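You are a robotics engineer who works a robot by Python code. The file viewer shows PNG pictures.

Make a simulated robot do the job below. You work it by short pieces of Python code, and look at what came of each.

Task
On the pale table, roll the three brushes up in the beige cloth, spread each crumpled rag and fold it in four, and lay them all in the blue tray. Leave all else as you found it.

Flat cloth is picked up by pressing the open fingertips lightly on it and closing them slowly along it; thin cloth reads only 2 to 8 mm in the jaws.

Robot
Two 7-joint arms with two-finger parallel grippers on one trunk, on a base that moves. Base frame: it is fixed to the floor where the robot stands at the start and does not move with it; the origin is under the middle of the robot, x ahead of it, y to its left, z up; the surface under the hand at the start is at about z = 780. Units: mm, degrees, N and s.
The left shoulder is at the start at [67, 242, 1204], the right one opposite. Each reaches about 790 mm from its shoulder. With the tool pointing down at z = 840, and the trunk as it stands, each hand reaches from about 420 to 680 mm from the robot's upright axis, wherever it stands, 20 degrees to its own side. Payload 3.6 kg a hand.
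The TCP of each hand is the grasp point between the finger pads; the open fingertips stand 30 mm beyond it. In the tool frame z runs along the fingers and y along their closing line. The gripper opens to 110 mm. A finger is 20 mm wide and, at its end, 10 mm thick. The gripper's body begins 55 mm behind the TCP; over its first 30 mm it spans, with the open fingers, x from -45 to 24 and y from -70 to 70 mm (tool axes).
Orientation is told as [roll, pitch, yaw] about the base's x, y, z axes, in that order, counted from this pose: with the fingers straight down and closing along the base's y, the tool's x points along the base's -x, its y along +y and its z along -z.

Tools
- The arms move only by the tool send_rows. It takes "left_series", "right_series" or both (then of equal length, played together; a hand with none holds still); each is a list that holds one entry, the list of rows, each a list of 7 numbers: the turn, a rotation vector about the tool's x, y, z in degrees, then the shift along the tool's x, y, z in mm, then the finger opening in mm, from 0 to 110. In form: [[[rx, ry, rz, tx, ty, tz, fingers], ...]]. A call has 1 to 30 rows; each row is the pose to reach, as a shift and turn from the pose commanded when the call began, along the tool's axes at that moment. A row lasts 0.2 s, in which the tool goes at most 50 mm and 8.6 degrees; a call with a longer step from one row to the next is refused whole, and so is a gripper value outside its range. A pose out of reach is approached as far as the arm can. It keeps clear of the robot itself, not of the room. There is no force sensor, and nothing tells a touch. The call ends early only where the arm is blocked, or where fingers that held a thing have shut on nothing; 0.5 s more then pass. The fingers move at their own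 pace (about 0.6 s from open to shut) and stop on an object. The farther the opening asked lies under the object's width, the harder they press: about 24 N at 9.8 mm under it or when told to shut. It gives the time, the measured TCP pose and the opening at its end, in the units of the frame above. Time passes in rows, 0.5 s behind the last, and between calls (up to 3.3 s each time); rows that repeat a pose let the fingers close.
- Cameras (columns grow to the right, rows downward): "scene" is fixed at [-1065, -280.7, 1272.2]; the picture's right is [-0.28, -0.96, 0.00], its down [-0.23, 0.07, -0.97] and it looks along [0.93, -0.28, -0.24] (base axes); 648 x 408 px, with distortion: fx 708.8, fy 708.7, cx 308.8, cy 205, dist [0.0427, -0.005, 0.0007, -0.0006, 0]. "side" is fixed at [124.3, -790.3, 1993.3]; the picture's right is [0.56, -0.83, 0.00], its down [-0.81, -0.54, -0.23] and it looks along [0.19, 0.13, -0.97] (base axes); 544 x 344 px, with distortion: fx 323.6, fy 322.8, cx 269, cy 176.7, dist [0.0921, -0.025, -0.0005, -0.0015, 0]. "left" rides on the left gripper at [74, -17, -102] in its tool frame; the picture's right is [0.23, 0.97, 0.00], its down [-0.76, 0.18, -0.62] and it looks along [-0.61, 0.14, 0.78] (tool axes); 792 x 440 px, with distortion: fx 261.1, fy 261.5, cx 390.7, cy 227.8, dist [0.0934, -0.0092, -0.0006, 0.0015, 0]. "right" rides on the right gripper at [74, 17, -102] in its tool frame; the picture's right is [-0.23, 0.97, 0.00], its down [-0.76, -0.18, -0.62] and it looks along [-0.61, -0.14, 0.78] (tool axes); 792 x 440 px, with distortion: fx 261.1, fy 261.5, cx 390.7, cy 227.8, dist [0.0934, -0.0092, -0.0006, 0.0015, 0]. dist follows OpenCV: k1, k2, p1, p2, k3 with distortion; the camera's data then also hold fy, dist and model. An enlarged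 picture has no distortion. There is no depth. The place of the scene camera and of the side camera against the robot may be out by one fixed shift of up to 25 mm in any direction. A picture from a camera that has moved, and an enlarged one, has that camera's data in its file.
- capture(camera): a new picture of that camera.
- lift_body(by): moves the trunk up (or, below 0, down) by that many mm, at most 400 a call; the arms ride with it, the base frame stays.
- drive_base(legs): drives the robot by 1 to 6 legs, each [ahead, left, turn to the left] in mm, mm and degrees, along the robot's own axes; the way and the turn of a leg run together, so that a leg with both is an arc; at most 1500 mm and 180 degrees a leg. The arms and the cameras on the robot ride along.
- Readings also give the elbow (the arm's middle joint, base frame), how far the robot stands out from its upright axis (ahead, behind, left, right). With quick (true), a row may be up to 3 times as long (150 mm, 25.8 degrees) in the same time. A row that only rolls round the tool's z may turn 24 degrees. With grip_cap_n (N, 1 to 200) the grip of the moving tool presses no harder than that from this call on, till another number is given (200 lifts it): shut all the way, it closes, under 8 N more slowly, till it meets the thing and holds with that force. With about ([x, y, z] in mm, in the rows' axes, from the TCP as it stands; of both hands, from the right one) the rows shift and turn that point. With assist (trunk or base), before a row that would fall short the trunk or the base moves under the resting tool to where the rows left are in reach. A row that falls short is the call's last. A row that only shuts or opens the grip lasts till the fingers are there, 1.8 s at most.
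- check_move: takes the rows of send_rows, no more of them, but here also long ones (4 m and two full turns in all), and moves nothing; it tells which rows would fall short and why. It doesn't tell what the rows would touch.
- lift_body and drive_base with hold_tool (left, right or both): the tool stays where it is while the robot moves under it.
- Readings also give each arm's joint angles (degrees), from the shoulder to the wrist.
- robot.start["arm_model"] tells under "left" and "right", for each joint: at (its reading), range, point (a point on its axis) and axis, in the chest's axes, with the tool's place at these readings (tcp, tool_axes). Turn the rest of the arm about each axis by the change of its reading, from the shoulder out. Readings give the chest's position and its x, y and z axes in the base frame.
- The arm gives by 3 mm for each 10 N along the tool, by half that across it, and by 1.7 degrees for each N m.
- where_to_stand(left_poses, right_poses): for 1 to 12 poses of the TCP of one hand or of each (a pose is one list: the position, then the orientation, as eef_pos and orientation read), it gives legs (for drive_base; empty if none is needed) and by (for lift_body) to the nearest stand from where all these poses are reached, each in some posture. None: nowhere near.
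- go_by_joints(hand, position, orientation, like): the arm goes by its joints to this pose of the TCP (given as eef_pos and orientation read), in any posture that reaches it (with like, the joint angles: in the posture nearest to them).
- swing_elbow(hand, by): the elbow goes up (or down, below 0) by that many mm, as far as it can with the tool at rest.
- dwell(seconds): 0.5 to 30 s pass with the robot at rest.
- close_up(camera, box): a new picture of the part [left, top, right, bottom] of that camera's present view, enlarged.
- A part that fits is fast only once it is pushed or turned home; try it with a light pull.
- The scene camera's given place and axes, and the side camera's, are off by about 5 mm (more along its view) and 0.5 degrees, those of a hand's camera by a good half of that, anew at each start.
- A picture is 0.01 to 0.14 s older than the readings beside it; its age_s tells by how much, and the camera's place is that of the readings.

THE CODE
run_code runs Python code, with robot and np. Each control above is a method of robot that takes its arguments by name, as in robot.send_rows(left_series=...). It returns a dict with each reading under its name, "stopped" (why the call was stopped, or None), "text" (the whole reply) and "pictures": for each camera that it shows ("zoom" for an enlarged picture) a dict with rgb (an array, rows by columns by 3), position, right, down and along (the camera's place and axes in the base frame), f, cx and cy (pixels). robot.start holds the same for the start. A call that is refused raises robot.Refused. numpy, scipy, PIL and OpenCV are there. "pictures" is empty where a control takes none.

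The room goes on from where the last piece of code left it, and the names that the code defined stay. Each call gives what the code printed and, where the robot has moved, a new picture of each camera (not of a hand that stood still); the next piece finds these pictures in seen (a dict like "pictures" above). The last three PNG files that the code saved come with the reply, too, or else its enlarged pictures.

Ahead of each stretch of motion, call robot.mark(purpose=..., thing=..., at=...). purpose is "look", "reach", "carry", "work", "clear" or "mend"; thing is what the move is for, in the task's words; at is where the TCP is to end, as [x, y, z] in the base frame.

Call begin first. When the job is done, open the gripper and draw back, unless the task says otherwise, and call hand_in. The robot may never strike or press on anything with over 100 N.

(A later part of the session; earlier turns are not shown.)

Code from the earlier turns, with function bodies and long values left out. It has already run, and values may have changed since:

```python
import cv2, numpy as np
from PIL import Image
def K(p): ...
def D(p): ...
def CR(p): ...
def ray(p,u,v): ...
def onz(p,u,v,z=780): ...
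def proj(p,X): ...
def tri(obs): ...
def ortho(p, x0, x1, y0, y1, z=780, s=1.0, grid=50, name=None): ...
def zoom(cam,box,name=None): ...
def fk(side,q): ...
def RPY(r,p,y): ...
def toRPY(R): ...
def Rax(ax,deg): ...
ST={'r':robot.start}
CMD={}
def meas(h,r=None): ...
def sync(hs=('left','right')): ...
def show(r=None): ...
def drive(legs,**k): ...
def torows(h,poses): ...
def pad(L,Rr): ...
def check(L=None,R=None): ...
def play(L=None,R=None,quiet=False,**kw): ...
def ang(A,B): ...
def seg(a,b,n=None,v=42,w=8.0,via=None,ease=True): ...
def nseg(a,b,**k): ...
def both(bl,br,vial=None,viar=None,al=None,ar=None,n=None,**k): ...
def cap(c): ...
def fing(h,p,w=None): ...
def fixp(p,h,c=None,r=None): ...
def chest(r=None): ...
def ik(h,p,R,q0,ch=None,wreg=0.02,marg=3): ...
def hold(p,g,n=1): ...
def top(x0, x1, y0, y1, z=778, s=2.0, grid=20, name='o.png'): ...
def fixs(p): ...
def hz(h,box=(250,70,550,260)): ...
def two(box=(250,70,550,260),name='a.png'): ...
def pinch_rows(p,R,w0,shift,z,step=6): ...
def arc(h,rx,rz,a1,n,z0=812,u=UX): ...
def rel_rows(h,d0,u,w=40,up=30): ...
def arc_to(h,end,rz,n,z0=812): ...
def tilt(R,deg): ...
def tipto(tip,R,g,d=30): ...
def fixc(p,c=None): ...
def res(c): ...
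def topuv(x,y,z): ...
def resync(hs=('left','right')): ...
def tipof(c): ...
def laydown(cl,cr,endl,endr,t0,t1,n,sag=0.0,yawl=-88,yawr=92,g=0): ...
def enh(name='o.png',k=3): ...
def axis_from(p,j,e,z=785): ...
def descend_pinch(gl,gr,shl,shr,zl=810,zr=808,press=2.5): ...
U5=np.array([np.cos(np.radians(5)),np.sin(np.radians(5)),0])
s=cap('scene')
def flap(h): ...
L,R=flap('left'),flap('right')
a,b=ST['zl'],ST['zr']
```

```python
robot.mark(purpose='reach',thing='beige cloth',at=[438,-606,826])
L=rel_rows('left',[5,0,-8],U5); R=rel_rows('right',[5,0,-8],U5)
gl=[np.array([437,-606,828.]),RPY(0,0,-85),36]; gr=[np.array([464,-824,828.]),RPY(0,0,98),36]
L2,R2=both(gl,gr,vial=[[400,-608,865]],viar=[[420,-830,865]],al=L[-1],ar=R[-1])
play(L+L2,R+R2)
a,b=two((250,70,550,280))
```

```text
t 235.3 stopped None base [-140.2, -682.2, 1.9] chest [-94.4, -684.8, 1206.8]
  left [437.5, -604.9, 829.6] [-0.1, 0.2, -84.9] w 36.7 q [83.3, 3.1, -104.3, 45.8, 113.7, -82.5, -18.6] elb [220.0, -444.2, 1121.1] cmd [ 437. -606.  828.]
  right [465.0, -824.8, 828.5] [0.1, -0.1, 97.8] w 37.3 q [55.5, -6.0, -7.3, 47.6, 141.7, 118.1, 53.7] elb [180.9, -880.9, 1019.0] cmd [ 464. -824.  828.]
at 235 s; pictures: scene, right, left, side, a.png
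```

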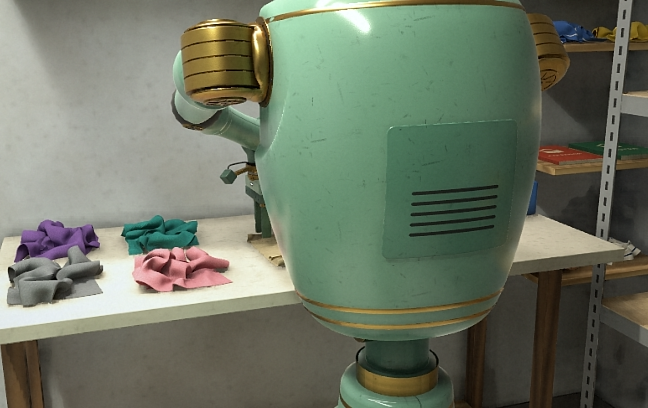

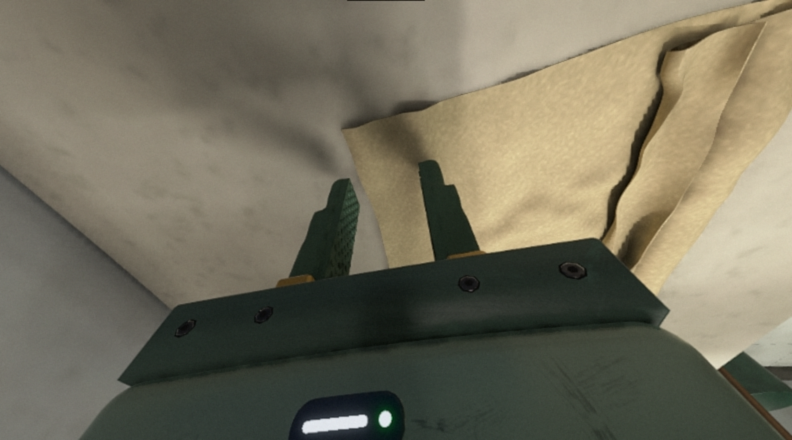

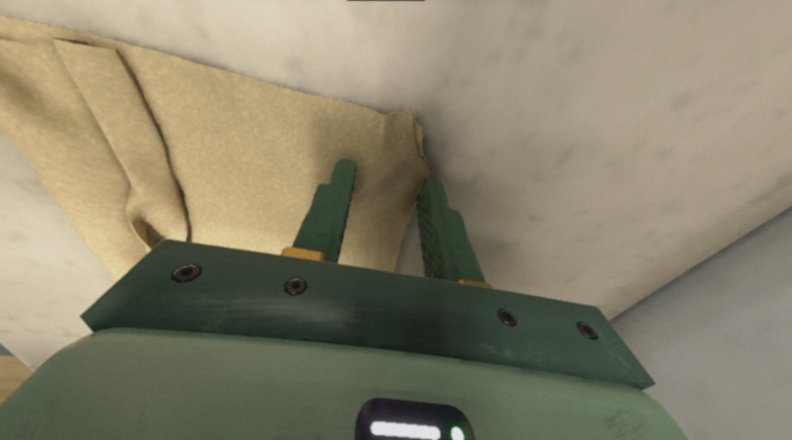

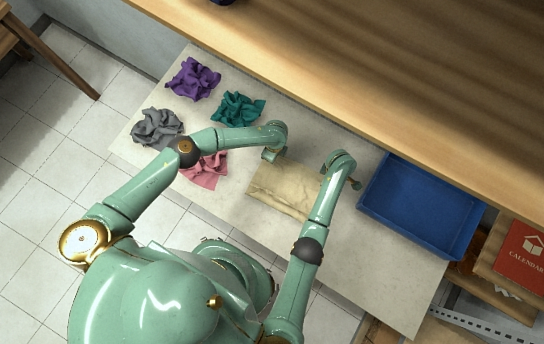

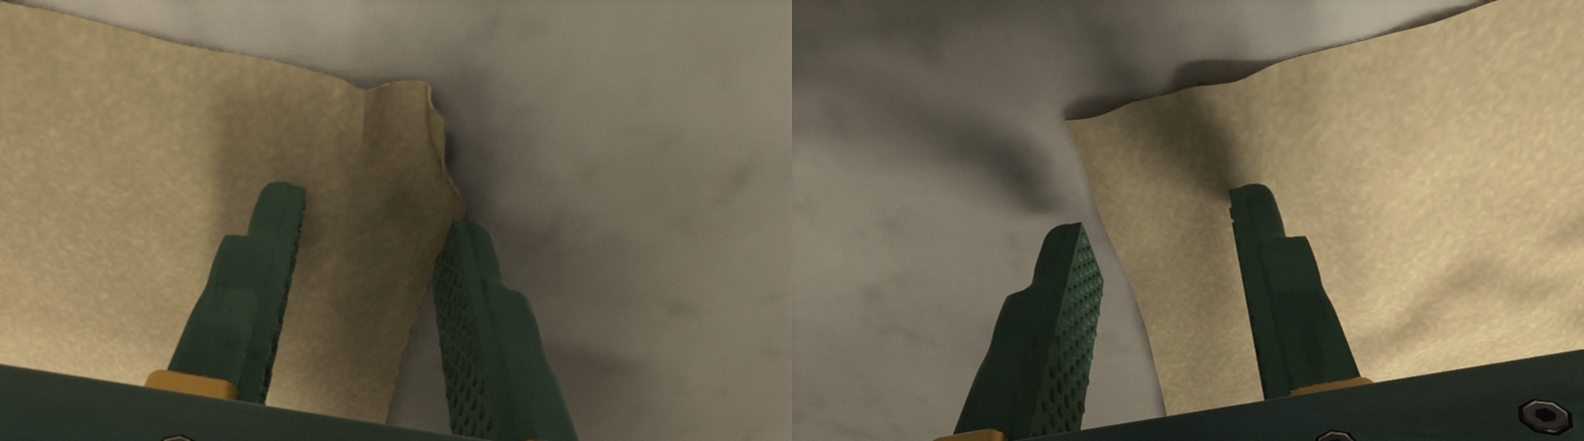

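```python
a,b=ST['zl'],ST['zr']
for u,v,z in[(430,85,788),(463,205,790),(435,265,783),(410,330,781),(388,415,780)]: print('L',onz(a,u,v,z).round(0))
for u,v in[(1065,121),(1095,205),(1125,275),(1148,345),(1166,412)]: print('R',onz(b,u-792,v,780).round(0))
top(200,540,-930,-520,z=785,s=2,grid=50)
```

```text
L [ 441. -567.  788.]
L [ 460. -592.  790.]
L [ 462. -616.  783.]
L [ 464. -643.  781.]
L [ 471. -686.  780.]
R [ 488. -852.  780.]
R [ 485. -827.  780.]
R [ 480. -803.  780.]
R [ 476. -773.  780.]
R [ 473. -739.  780.]
at 235 s; pictures: o.png
```

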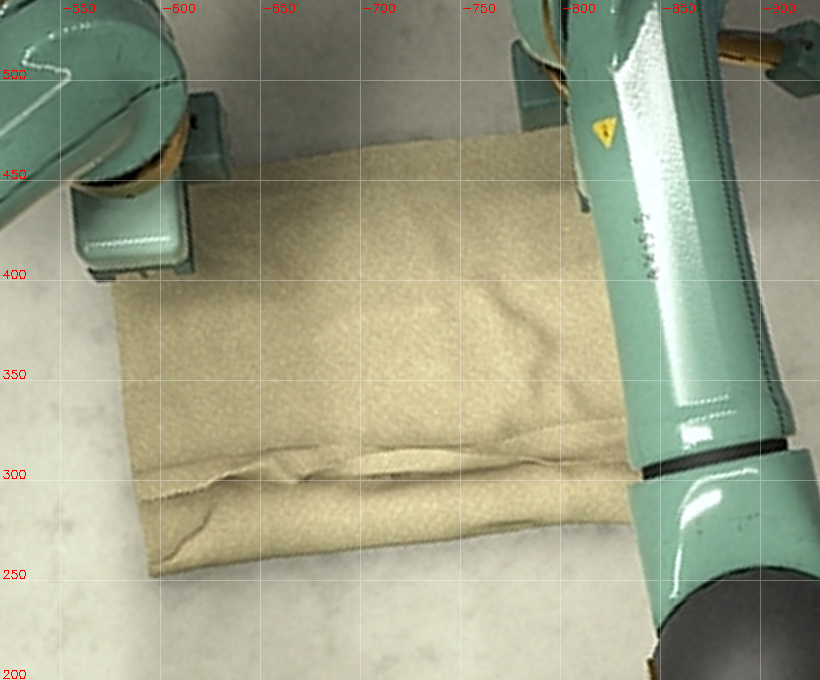

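```python
robot.mark(purpose='reach',thing='beige cloth',at=[437,-610,810])
gl=[np.array([437,-610,810.]),RPY(0,0,-85),36]; gr=[np.array([459,-822,808.]),RPY(0,0,98),36]
descend_pinch(gl,gr,[0,0,0],[0,0,0])
a,b=two((280,90,540,280))
```

```text
left touch 814.1 cmd 810.0
right touch 810.0 cmd 808.0
t 249.1 stopped None base [-140.1, -682.2, 1.9] chest [-94.4, -684.9, 1206.8]
  left [437.7, -609.4, 814.1] [0.2, 0.3, -85.2] w 7.3 q [81.2, 1.0, -103.8, 41.9, 112.0, -81.3, -20.6] elb [216.0, -456.0, 1110.1] cmd [ 437.  -610.   811.6]
  right [460.3, -822.6, 810.0] [-0.5, -0.1, 97.7] w 2.2 q [53.5, -7.0, -5.7, 47.3, 141.6, 114.2, 55.3] elb [174.2, -877.0, 1011.0] cmd [ 459.  -822.   807.5]
at 249 s; pictures: scene, right, left, side, a.png
```

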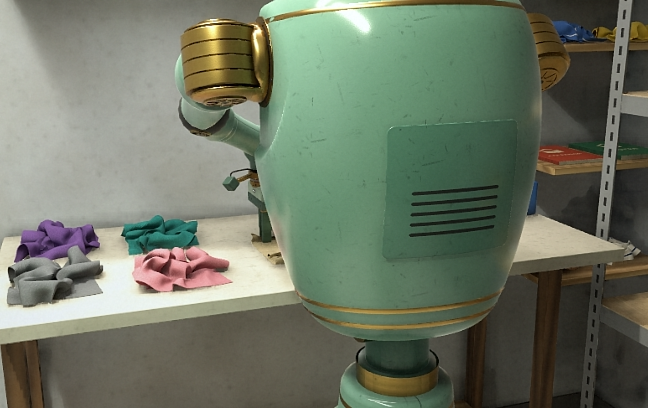

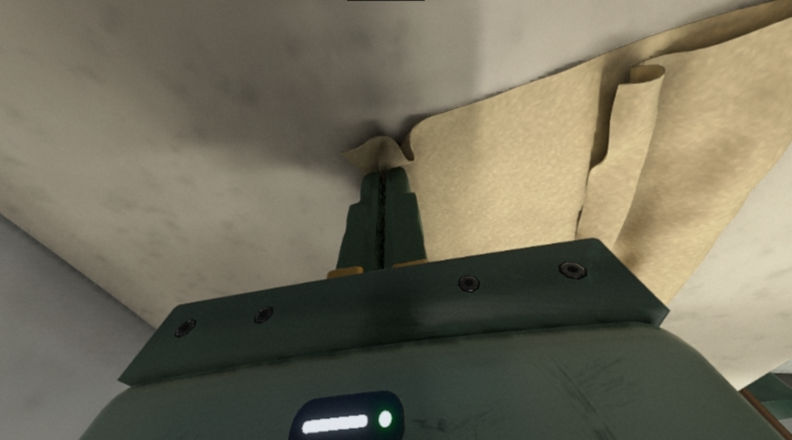

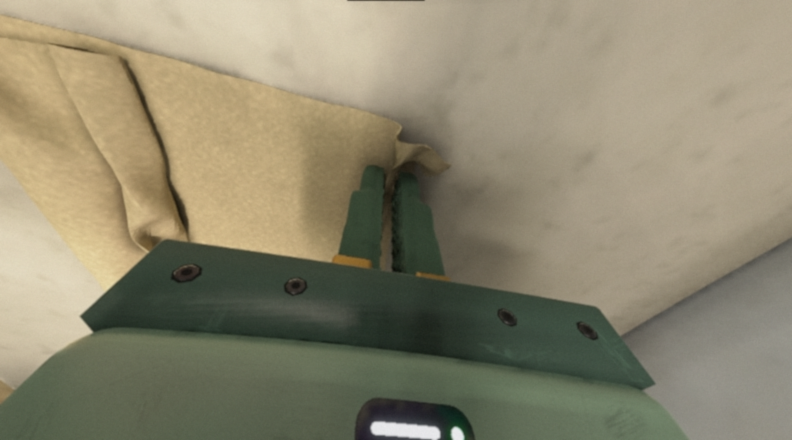

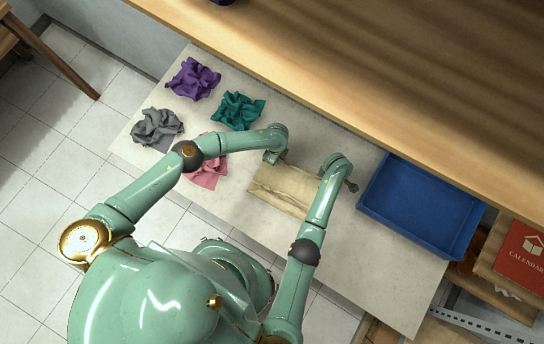

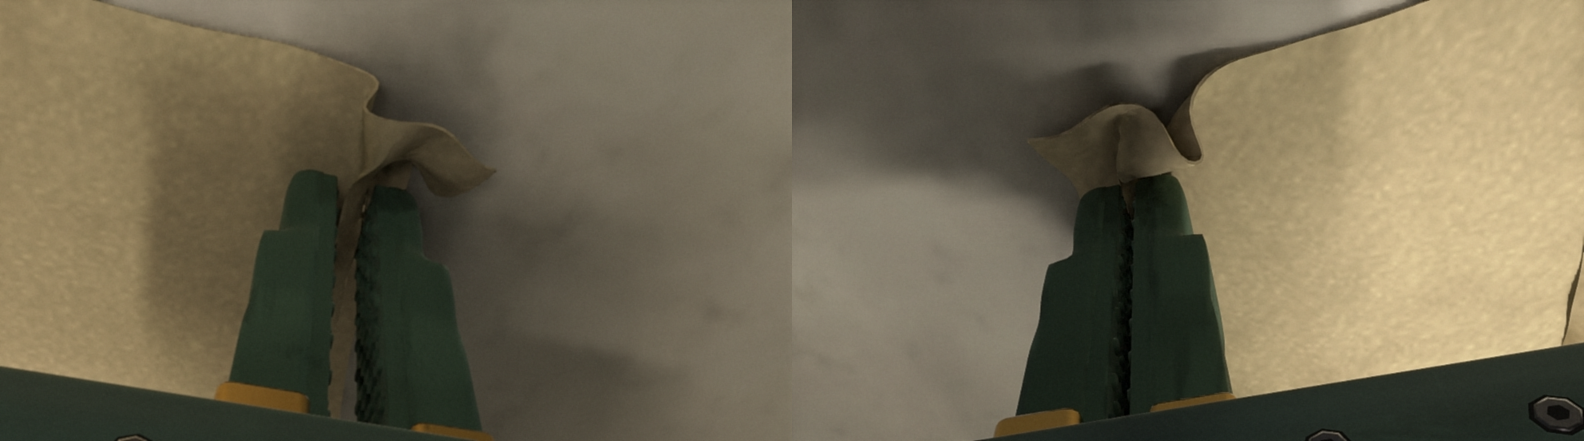

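```python
top(200,540,-930,-520,z=785,s=2,grid=50)
a=fixp(cap('left'),'left'); b=fixp(cap('right'),'right')
print(onz(a,0,125,788),onz(a,60,205,790),onz(a,108,283,792))
print(onz(b,790,120,790),onz(b,730,200,790),onz(b,655,292,792))
```

```text
[ 273.8105385  -632.15415656  788.        ] [ 281.39921835 -670.4389393   790.        ] [ 287.38317343 -730.11055408  792.        ]
[ 297.97032737 -840.98587663  790.        ] [ 293.82218121 -803.0906937   790.        ] [ 293.70199423 -733.2537928   792.        ]
at 249 s; pictures: o.png
```

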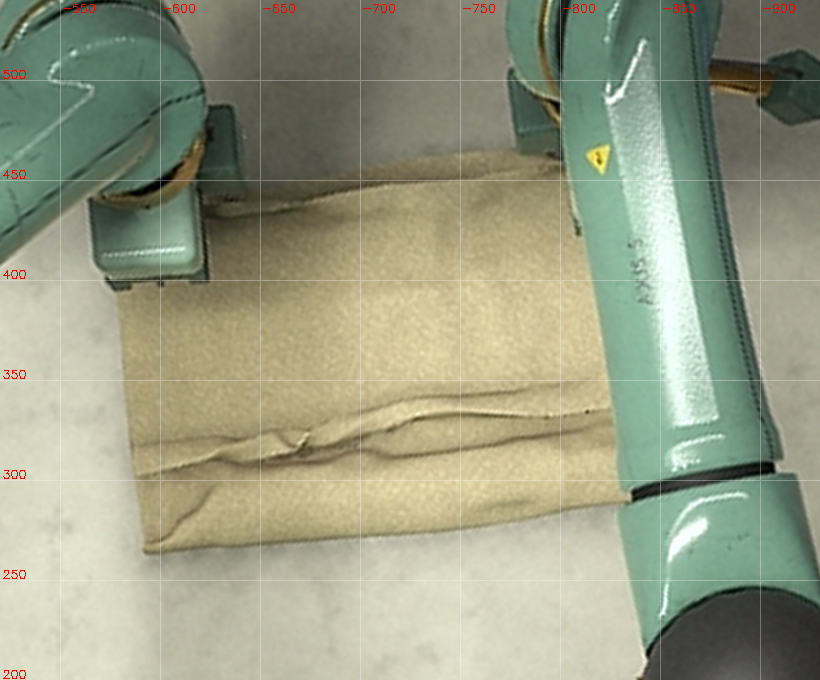

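```python
robot.mark(purpose='work',thing='beige cloth',at=[206,-630,828])
L=arc_to('left',[206,-630,828],92,12); R=arc_to('right',[229,-842,827],92,12)
# turn right hand to the bundle's axis on the way
for i,r_ in enumerate(R): r_[1]=RPY(0,0,98-3*(i+1)/12)
check(L,R)
play(L,R)
a,b=two((250,70,550,280))
```

```text
every row is in reach
t 252.2 stopped None base [-140.1, -682.2, 1.9] chest [-93.9, -685.2, 1207.1]
  left [207.0, -629.5, 828.5] [0.0, 0.1, -85.1] w 2.2 q [90.1, 15.9, -118.6, 110.3, 92.6, -76.2, 35.0] elb [218.0, -372.0, 1150.9] cmd [ 206. -630.  828.]
  right [229.5, -842.6, 826.1] [-0.3, 0.1, 95.1] w 2.2 q [20.4, 22.5, -33.5, 117.9, 145.8, 150.6, 67.9] elb [26.1, -1027.0, 923.0] cmd [ 229. -842.  827.]
at 252 s; pictures: scene, right, left, side, a.png
```

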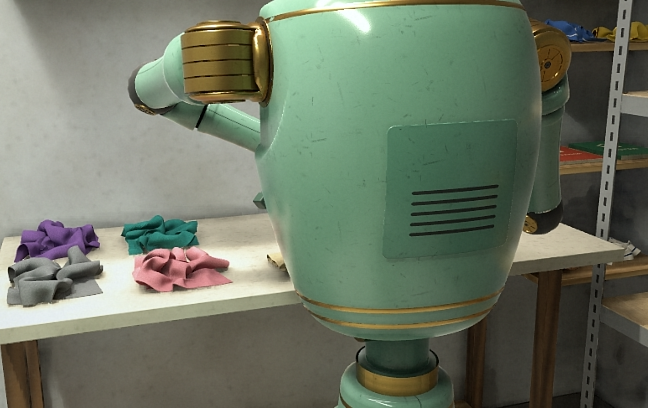

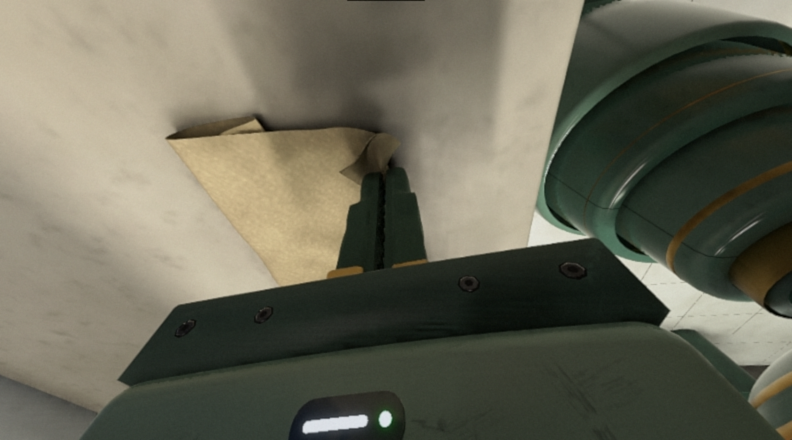

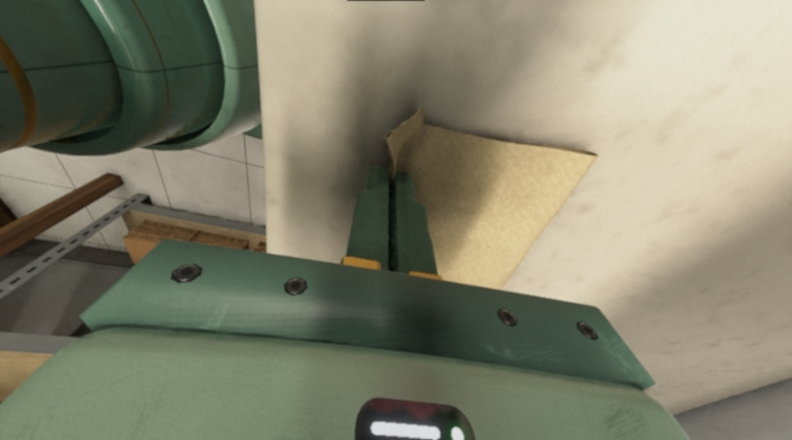

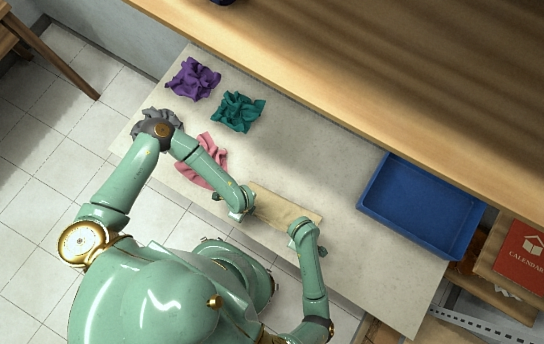

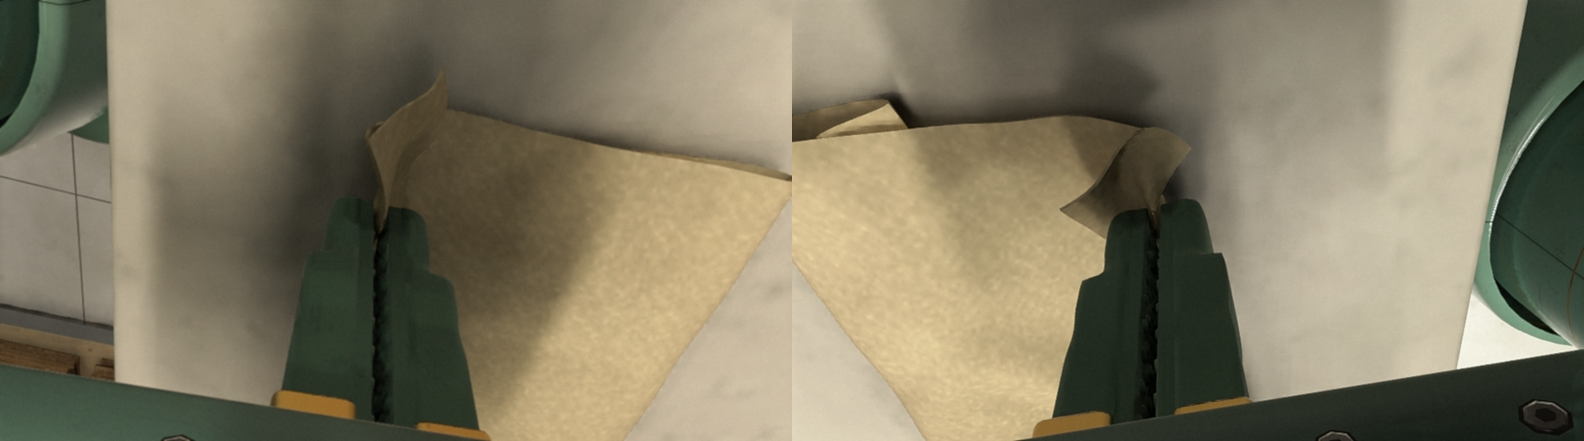

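```python
top(140,420,-930,-520,z=790,s=2,grid=50)
a=fixp(cap('left'),'left'); b=fixp(cap('right'),'right')
print(onz(a,596,154,782),onz(a,550,222,786),onz(a,506,288,790))
print(onz(b,167,138,782),onz(b,220,210,786),onz(b,277,283,790),'back corner',onz(b,256,116,782))
```

```text
[ 315.31235896 -583.61096197  782.        ] [ 320.47295361 -628.79727805  786.        ] [ 328.22822596 -693.27865167  790.        ]
[ 344.21702228 -877.73217876  782.        ] [ 339.66347897 -833.05371736  786.        ] [ 330.3645132  -763.76445173  790.        ] back corner [ 292.96928608 -883.60702069  782.        ]
at 252 s; pictures: o.png
```

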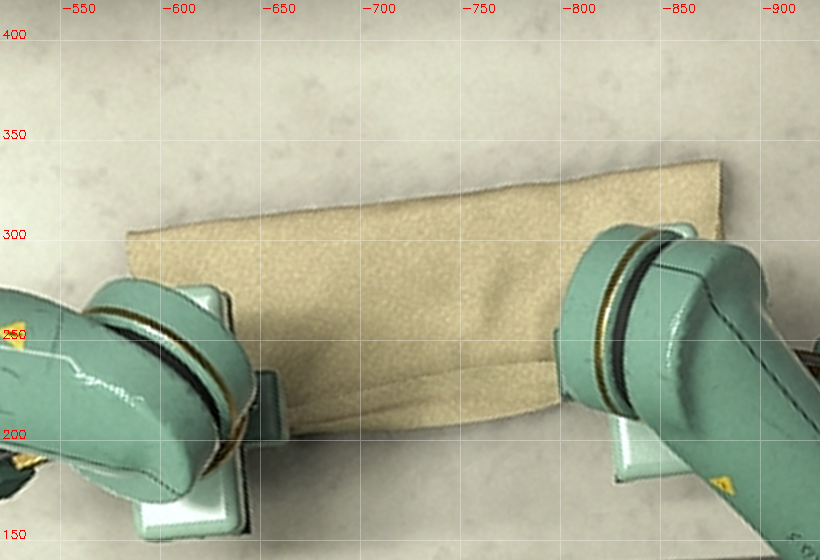

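```python
robot.mark(purpose='reach',thing='beige cloth',at=[287,-603,848])
L=rel_rows('left',[-6,0,-6],-U5,w=44,up=32); R=rel_rows('right',[-6,0,-6],-U5,w=44,up=32)
gl=[np.array([287,-603,852.]),RPY(0,0,-84),74]; gr=[np.array([314,-863,852.]),RPY(0,0,96),74]
L2,R2=both(gl,gr,vial=[[220,-620,880]],viar=[[245,-850,878]],al=L[-1],ar=R[-1])
check(L+L2,R+R2)
play(L+L2,R+R2)
a,b=two((250,70,550,280))
```

```text
every row is in reach
t 254.9 stopped None base [-140.1, -682.2, 1.9] chest [-94.2, -685.0, 1207.3]
  left [287.8, -603.3, 852.5] [0.1, -0.1, -84.2] w 74.5 q [92.8, 19.9, -114.5, 99.1, 102.3, -76.7, 17.8] elb [215.0, -351.9, 1168.0] cmd [ 287. -603.  852.]
  right [314.4, -863.0, 852.0] [-0.3, 0.4, 95.6] w 74.2 q [33.4, 20.9, -30.5, 103.3, 150.3, 150.4, 60.2] elb [88.1, -1019.0, 949.2] cmd [ 314. -863.  852.]
at 255 s; pictures: scene, right, left, side, a.png
```

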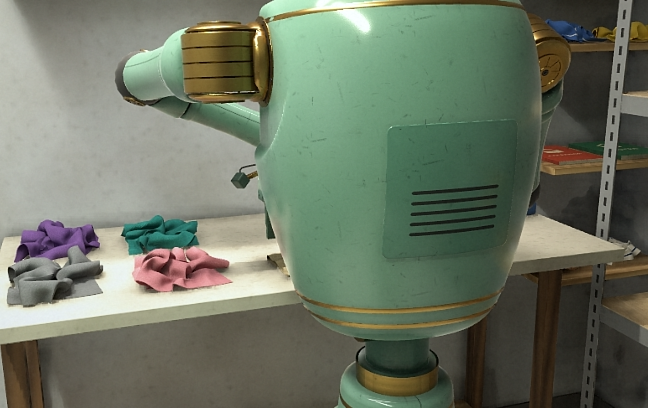

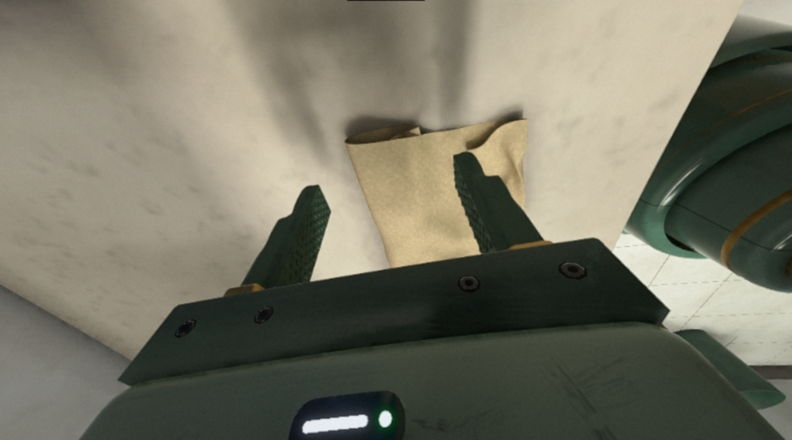

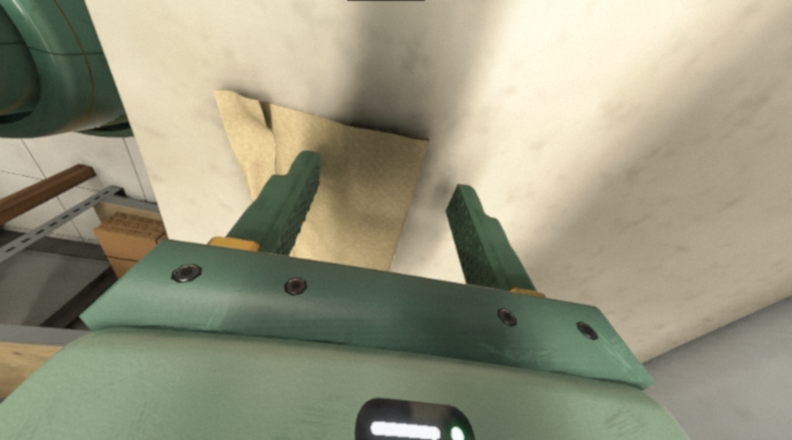

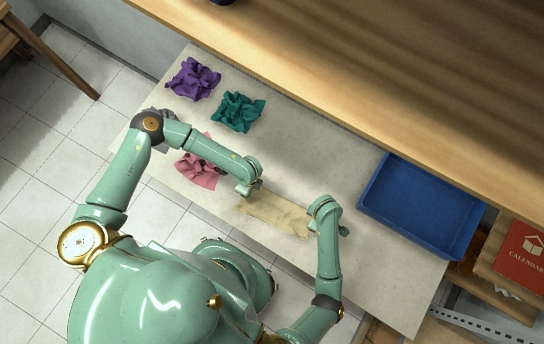

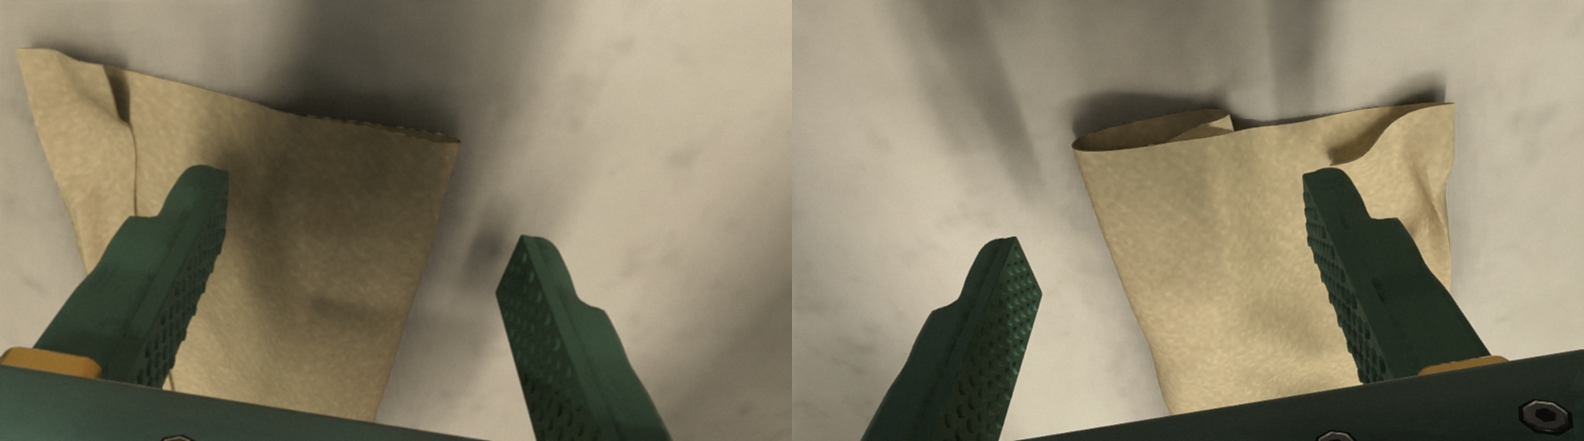

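```python
a,b=ST['zl'],ST['zr']
for u,v,z in[(459,143,783),(420,260,785),(378,415,788),(290,112,783),(20,50,781),(80,260,781)]: print('L',onz(a,u,v,z).round(0))
for u,v,z in[(1073,147,785),(1120,280,786),(1168,412,788),(1230,112,782),(1453,104,782),(1450,280,781)]: print('R',onz(b,u-792,v,z).round(0))
top(140,420,-930,-520,z=785,s=2,grid=50)
s=zoom('scene',[240,230,320,290],'b.png')
```

```text
L [ 310. -584.  783.]
L [ 313. -625.  785.]
L [ 324. -701.  788.]
L [ 259. -592.  783.]
L [ 184. -600.  781.]
L [ 201. -667.  781.]
R [ 341. -878.  785.]
R [ 336. -829.  786.]
R [ 327. -762.  788.]
R [ 293. -881.  782.]
R [ 228. -875.  782.]
R [ 217. -811.  781.]
at 255 s; pictures: o.png, b.png
```

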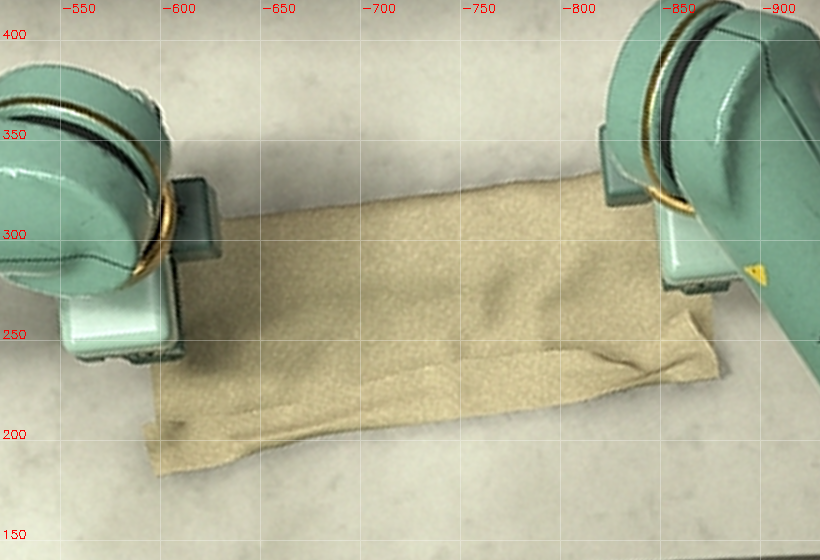

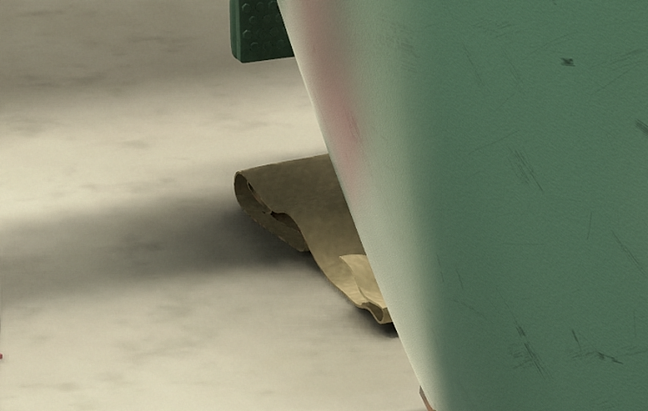

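```python
robot.mark(purpose='reach',thing='beige cloth',at=[284,-606,814])
gl=[np.array([284,-606,814.5]),RPY(0,0,-84),70]; gr=[np.array([314,-861,811.5]),RPY(0,0,96),70]
L,R=both(gl,gr,n=3)
for w in(58,46,34,22,10,0,0):
    L+=hold(gl,w); R+=hold(gr,w)
play(L,R,grip_cap_n=12)
a,b=two((280,90,540,280))
s=zoom('scene',[240,230,320,290],'b.png')
top(140,420,-930,-520,z=785,s=2,grid=50)
```

```text
t 264.9 stopped None base [-140.1, -682.2, 1.9] chest [-94.1, -684.9, 1207.3]
  left [285.1, -606.6, 815.0] [0.2, 0.3, -83.9] w 8.9 q [88.0, 17.9, -115.6, 95.0, 97.8, -74.4, 17.5] elb [213.9, -363.0, 1143.2] cmd [ 284.  -606.   814.5]
  right [315.2, -861.3, 811.3] [-0.1, 0.0, 95.8] w 4.9 q [28.1, 15.6, -25.7, 98.3, 148.8, 141.3, 59.8] elb [67.2, -993.9, 930.0] cmd [ 314.  -861.   811.5]
at 266 s; pictures: scene, right, left, side, a.png, b.png, o.png
```

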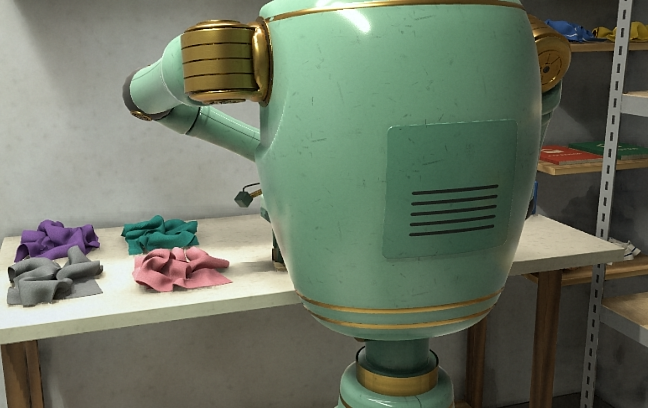

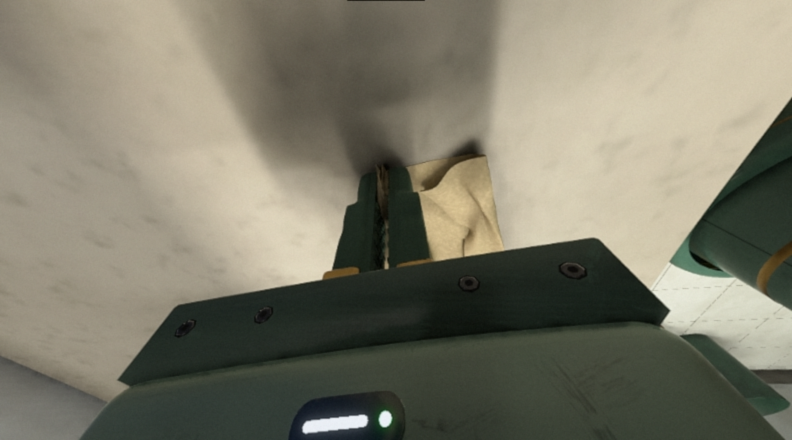

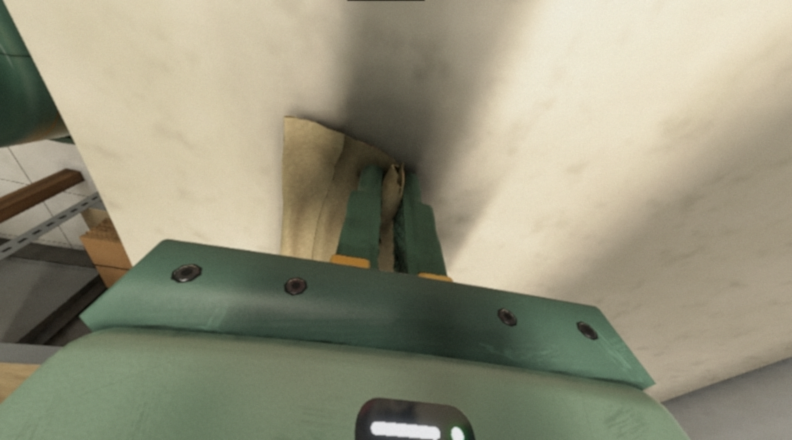

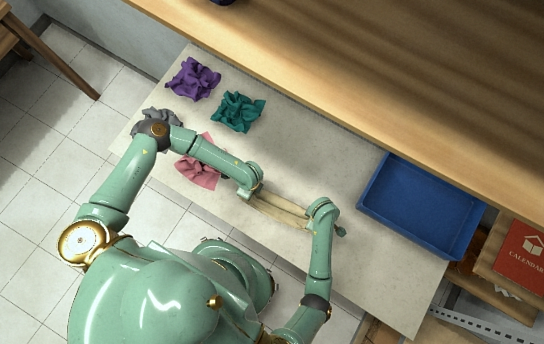

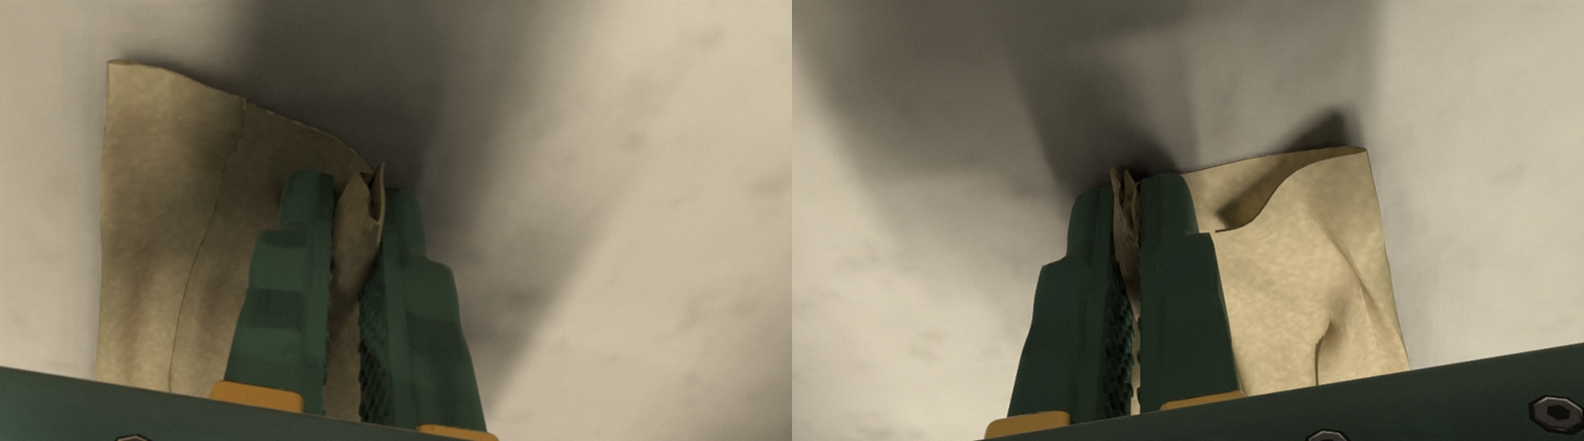

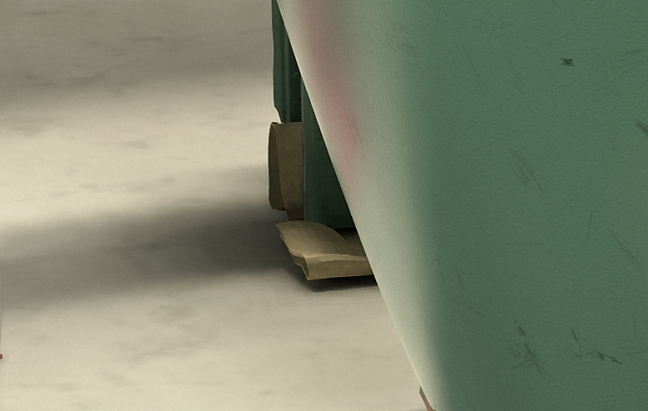

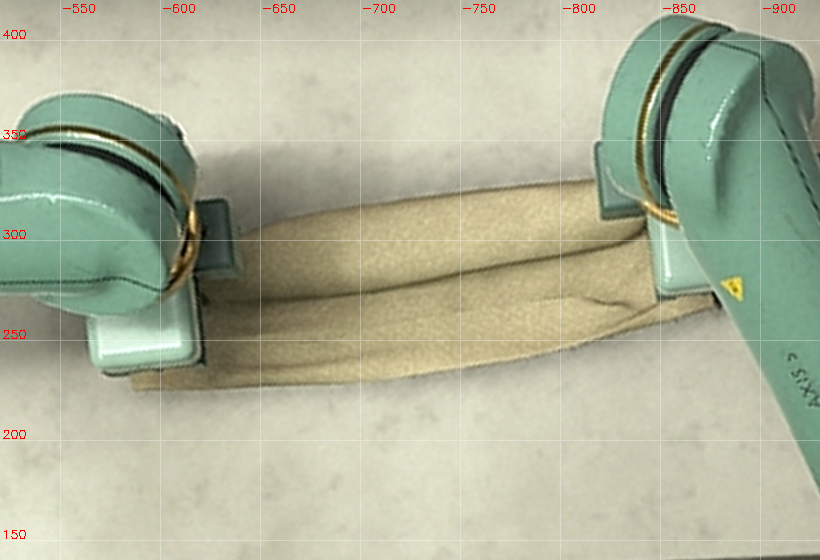

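```python
robot.mark(purpose='work',thing='beige cloth',at=[284,-606,850])
gl=[np.array([284,-606,849.]),CMD['left'][1],0]; gr=[np.array([314,-861,846.]),CMD['right'][1],0]
L,R=both(gl,gr,n=4)
play(L,R)
a,b=two((280,90,540,280))
s=zoom('scene',[230,215,320,290],'b.png')
top(140,420,-930,-520,z=815,s=2,grid=50)
```

```text
t 267.8 stopped None base [-140.1, -682.2, 1.9] chest [-93.9, -685.0, 1207.3]
  left [284.9, -606.1, 848.8] [0.2, 0.3, -83.9] w 8.9 q [92.3, 19.2, -114.5, 99.1, 101.7, -77.1, 19.3] elb [216.0, -356.0, 1165.1] cmd [ 284. -606.  849.]
  right [315.2, -861.3, 845.6] [-0.1, 0.1, 95.9] w 4.9 q [32.2, 19.3, -28.9, 102.5, 148.5, 150.0, 58.4] elb [84.2, -1011.2, 944.1] cmd [ 314. -861.  846.]
at 269 s; pictures: scene, right, left, side, a.png, b.png, o.png
```

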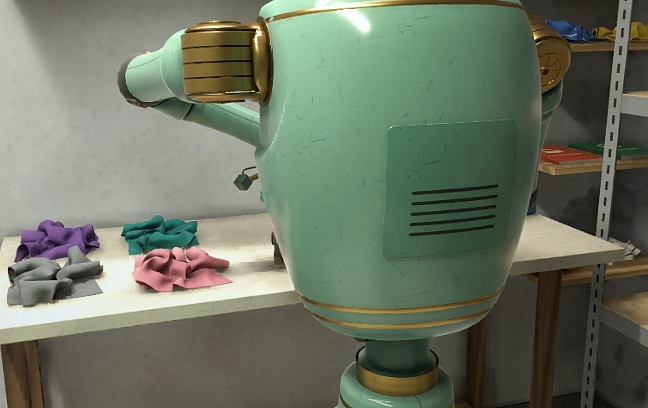

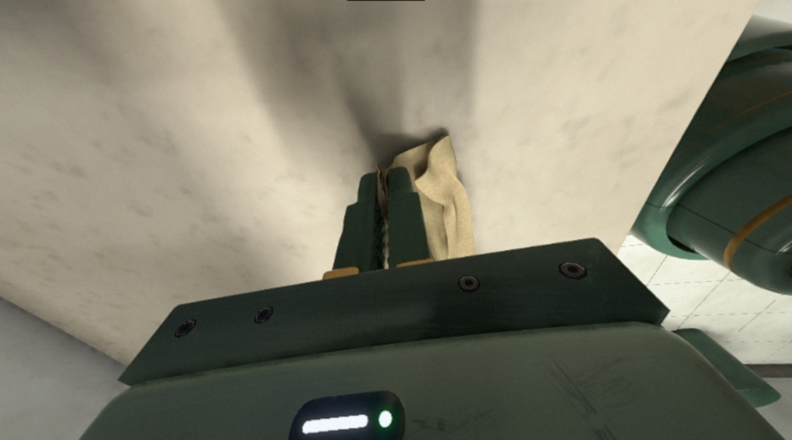

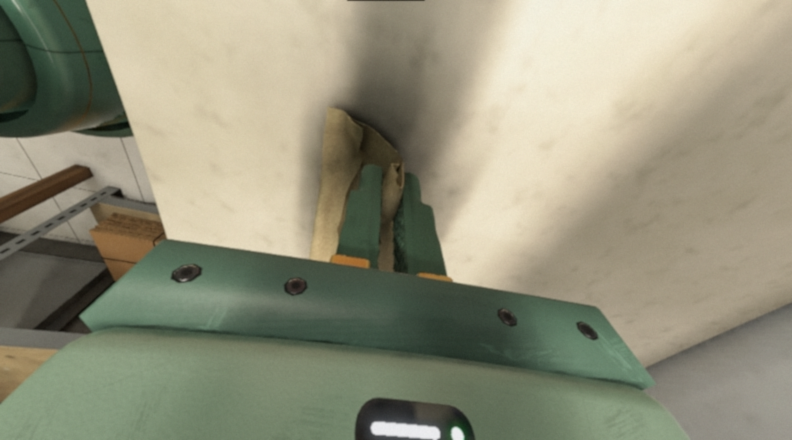

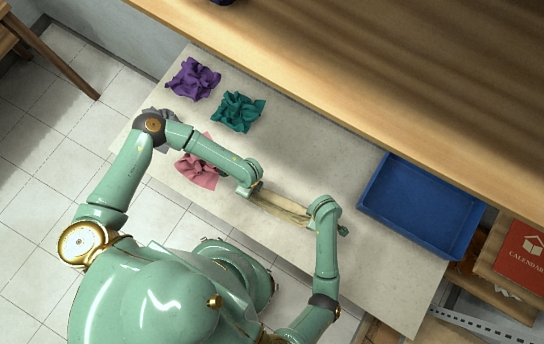

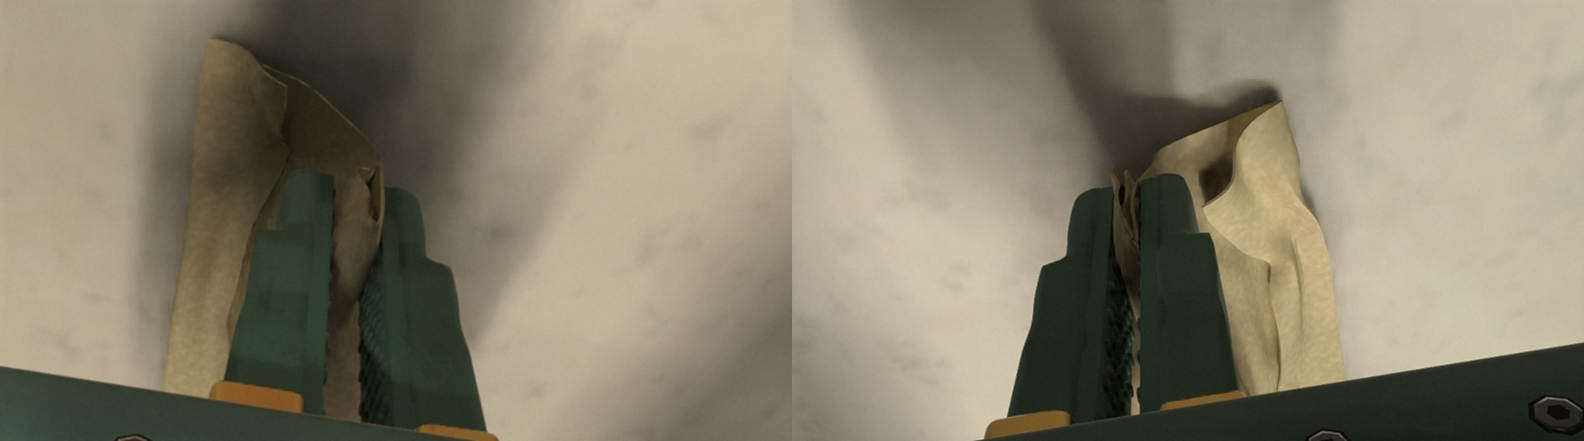

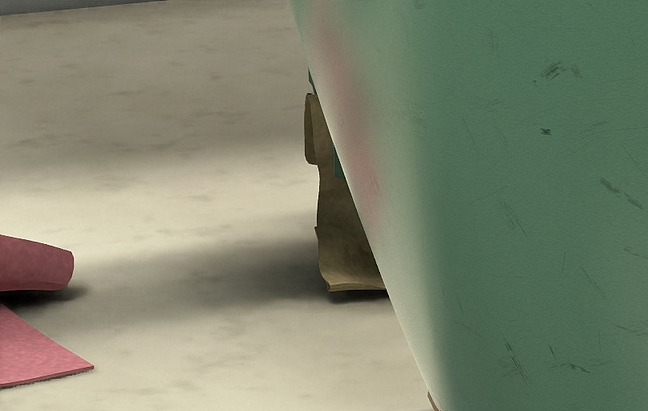

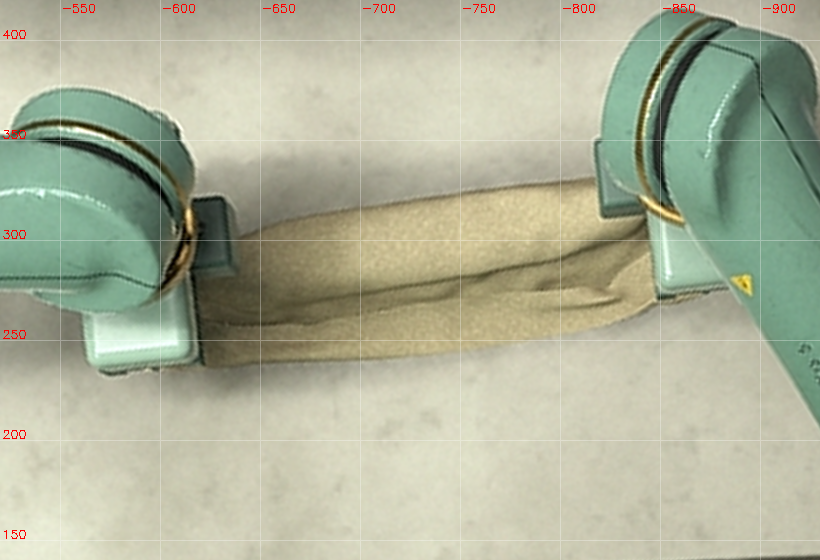

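```python
def rollpose(c,yaw,z,D=256.8,t=0,dz=-3):
    u=np.array([-np.sin(np.radians(yaw)),np.cos(np.radians(yaw)),0]); c=np.array([c[0],c[1],z],float)
    return [c+u*D/2,tilt(RPY(0,0,yaw-90.7),t),0],[c-u*D/2+[0,0,dz],tilt(RPY(0,0,yaw+89.3),t),0]
gl,gr=rollpose((372,-790),3,892)
L,R=both(gl,gr,vial=[[290,-606,892]],viar=[[318,-861,889]],v=25)
check(L,R)
```

```text
every row is in reach
at 273 s; pictures: scene, side
```

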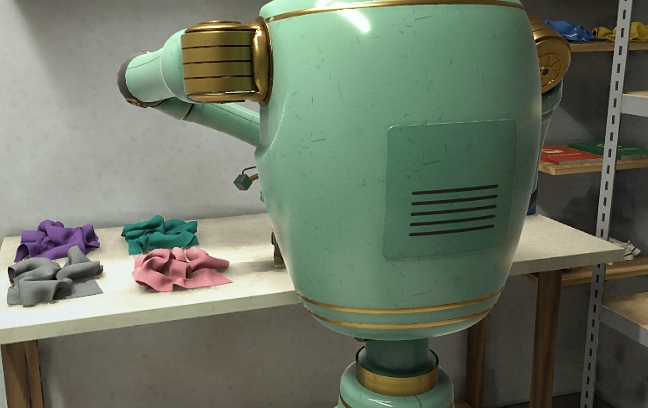

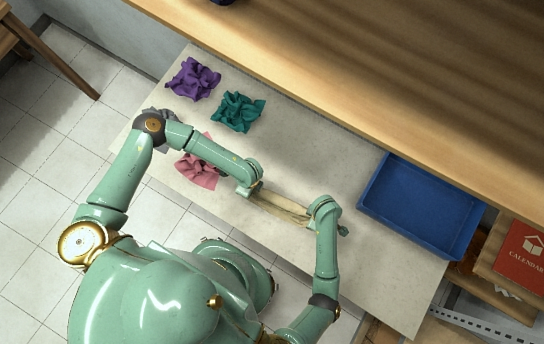

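```python
robot.mark(purpose='carry',thing='beige cloth with the brushes',at=[375,-990,892])
play(L,R,quiet=True)
drive([[0,-330,0]])
a,b=two((280,90,540,280))
s=zoom('scene',[300,170,460,290],'b.png')
top(200,700,-1350,-900,z=860,s=2,grid=50)
```

```text
t 297.0 stopped None base [-128.4, -1019.9, 2.1] chest [-82.6, -1019.7, 1207.1]
  left [376.9, -995.7, 891.6] [0.0, 0.2, -87.5] w 8.9 q [93.3, 6.6, -107.6, 74.2, 115.4, -85.0, 3.3] elb [238.7, -758.2, 1173.0] cmd [ 376.9 -995.7  891.6]
  right [391.3, -1251.9, 888.7] [-0.2, 0.3, 92.5] w 4.9 q [43.1, 22.3, -24.6, 91.0, 151.2, 152.0, 51.2] elb [140.1, -1361.1, 982.1] cmd [  391.3 -1251.9   888.7]
at 298 s; pictures: scene, right, left, side, a.png, b.png, o.png
```

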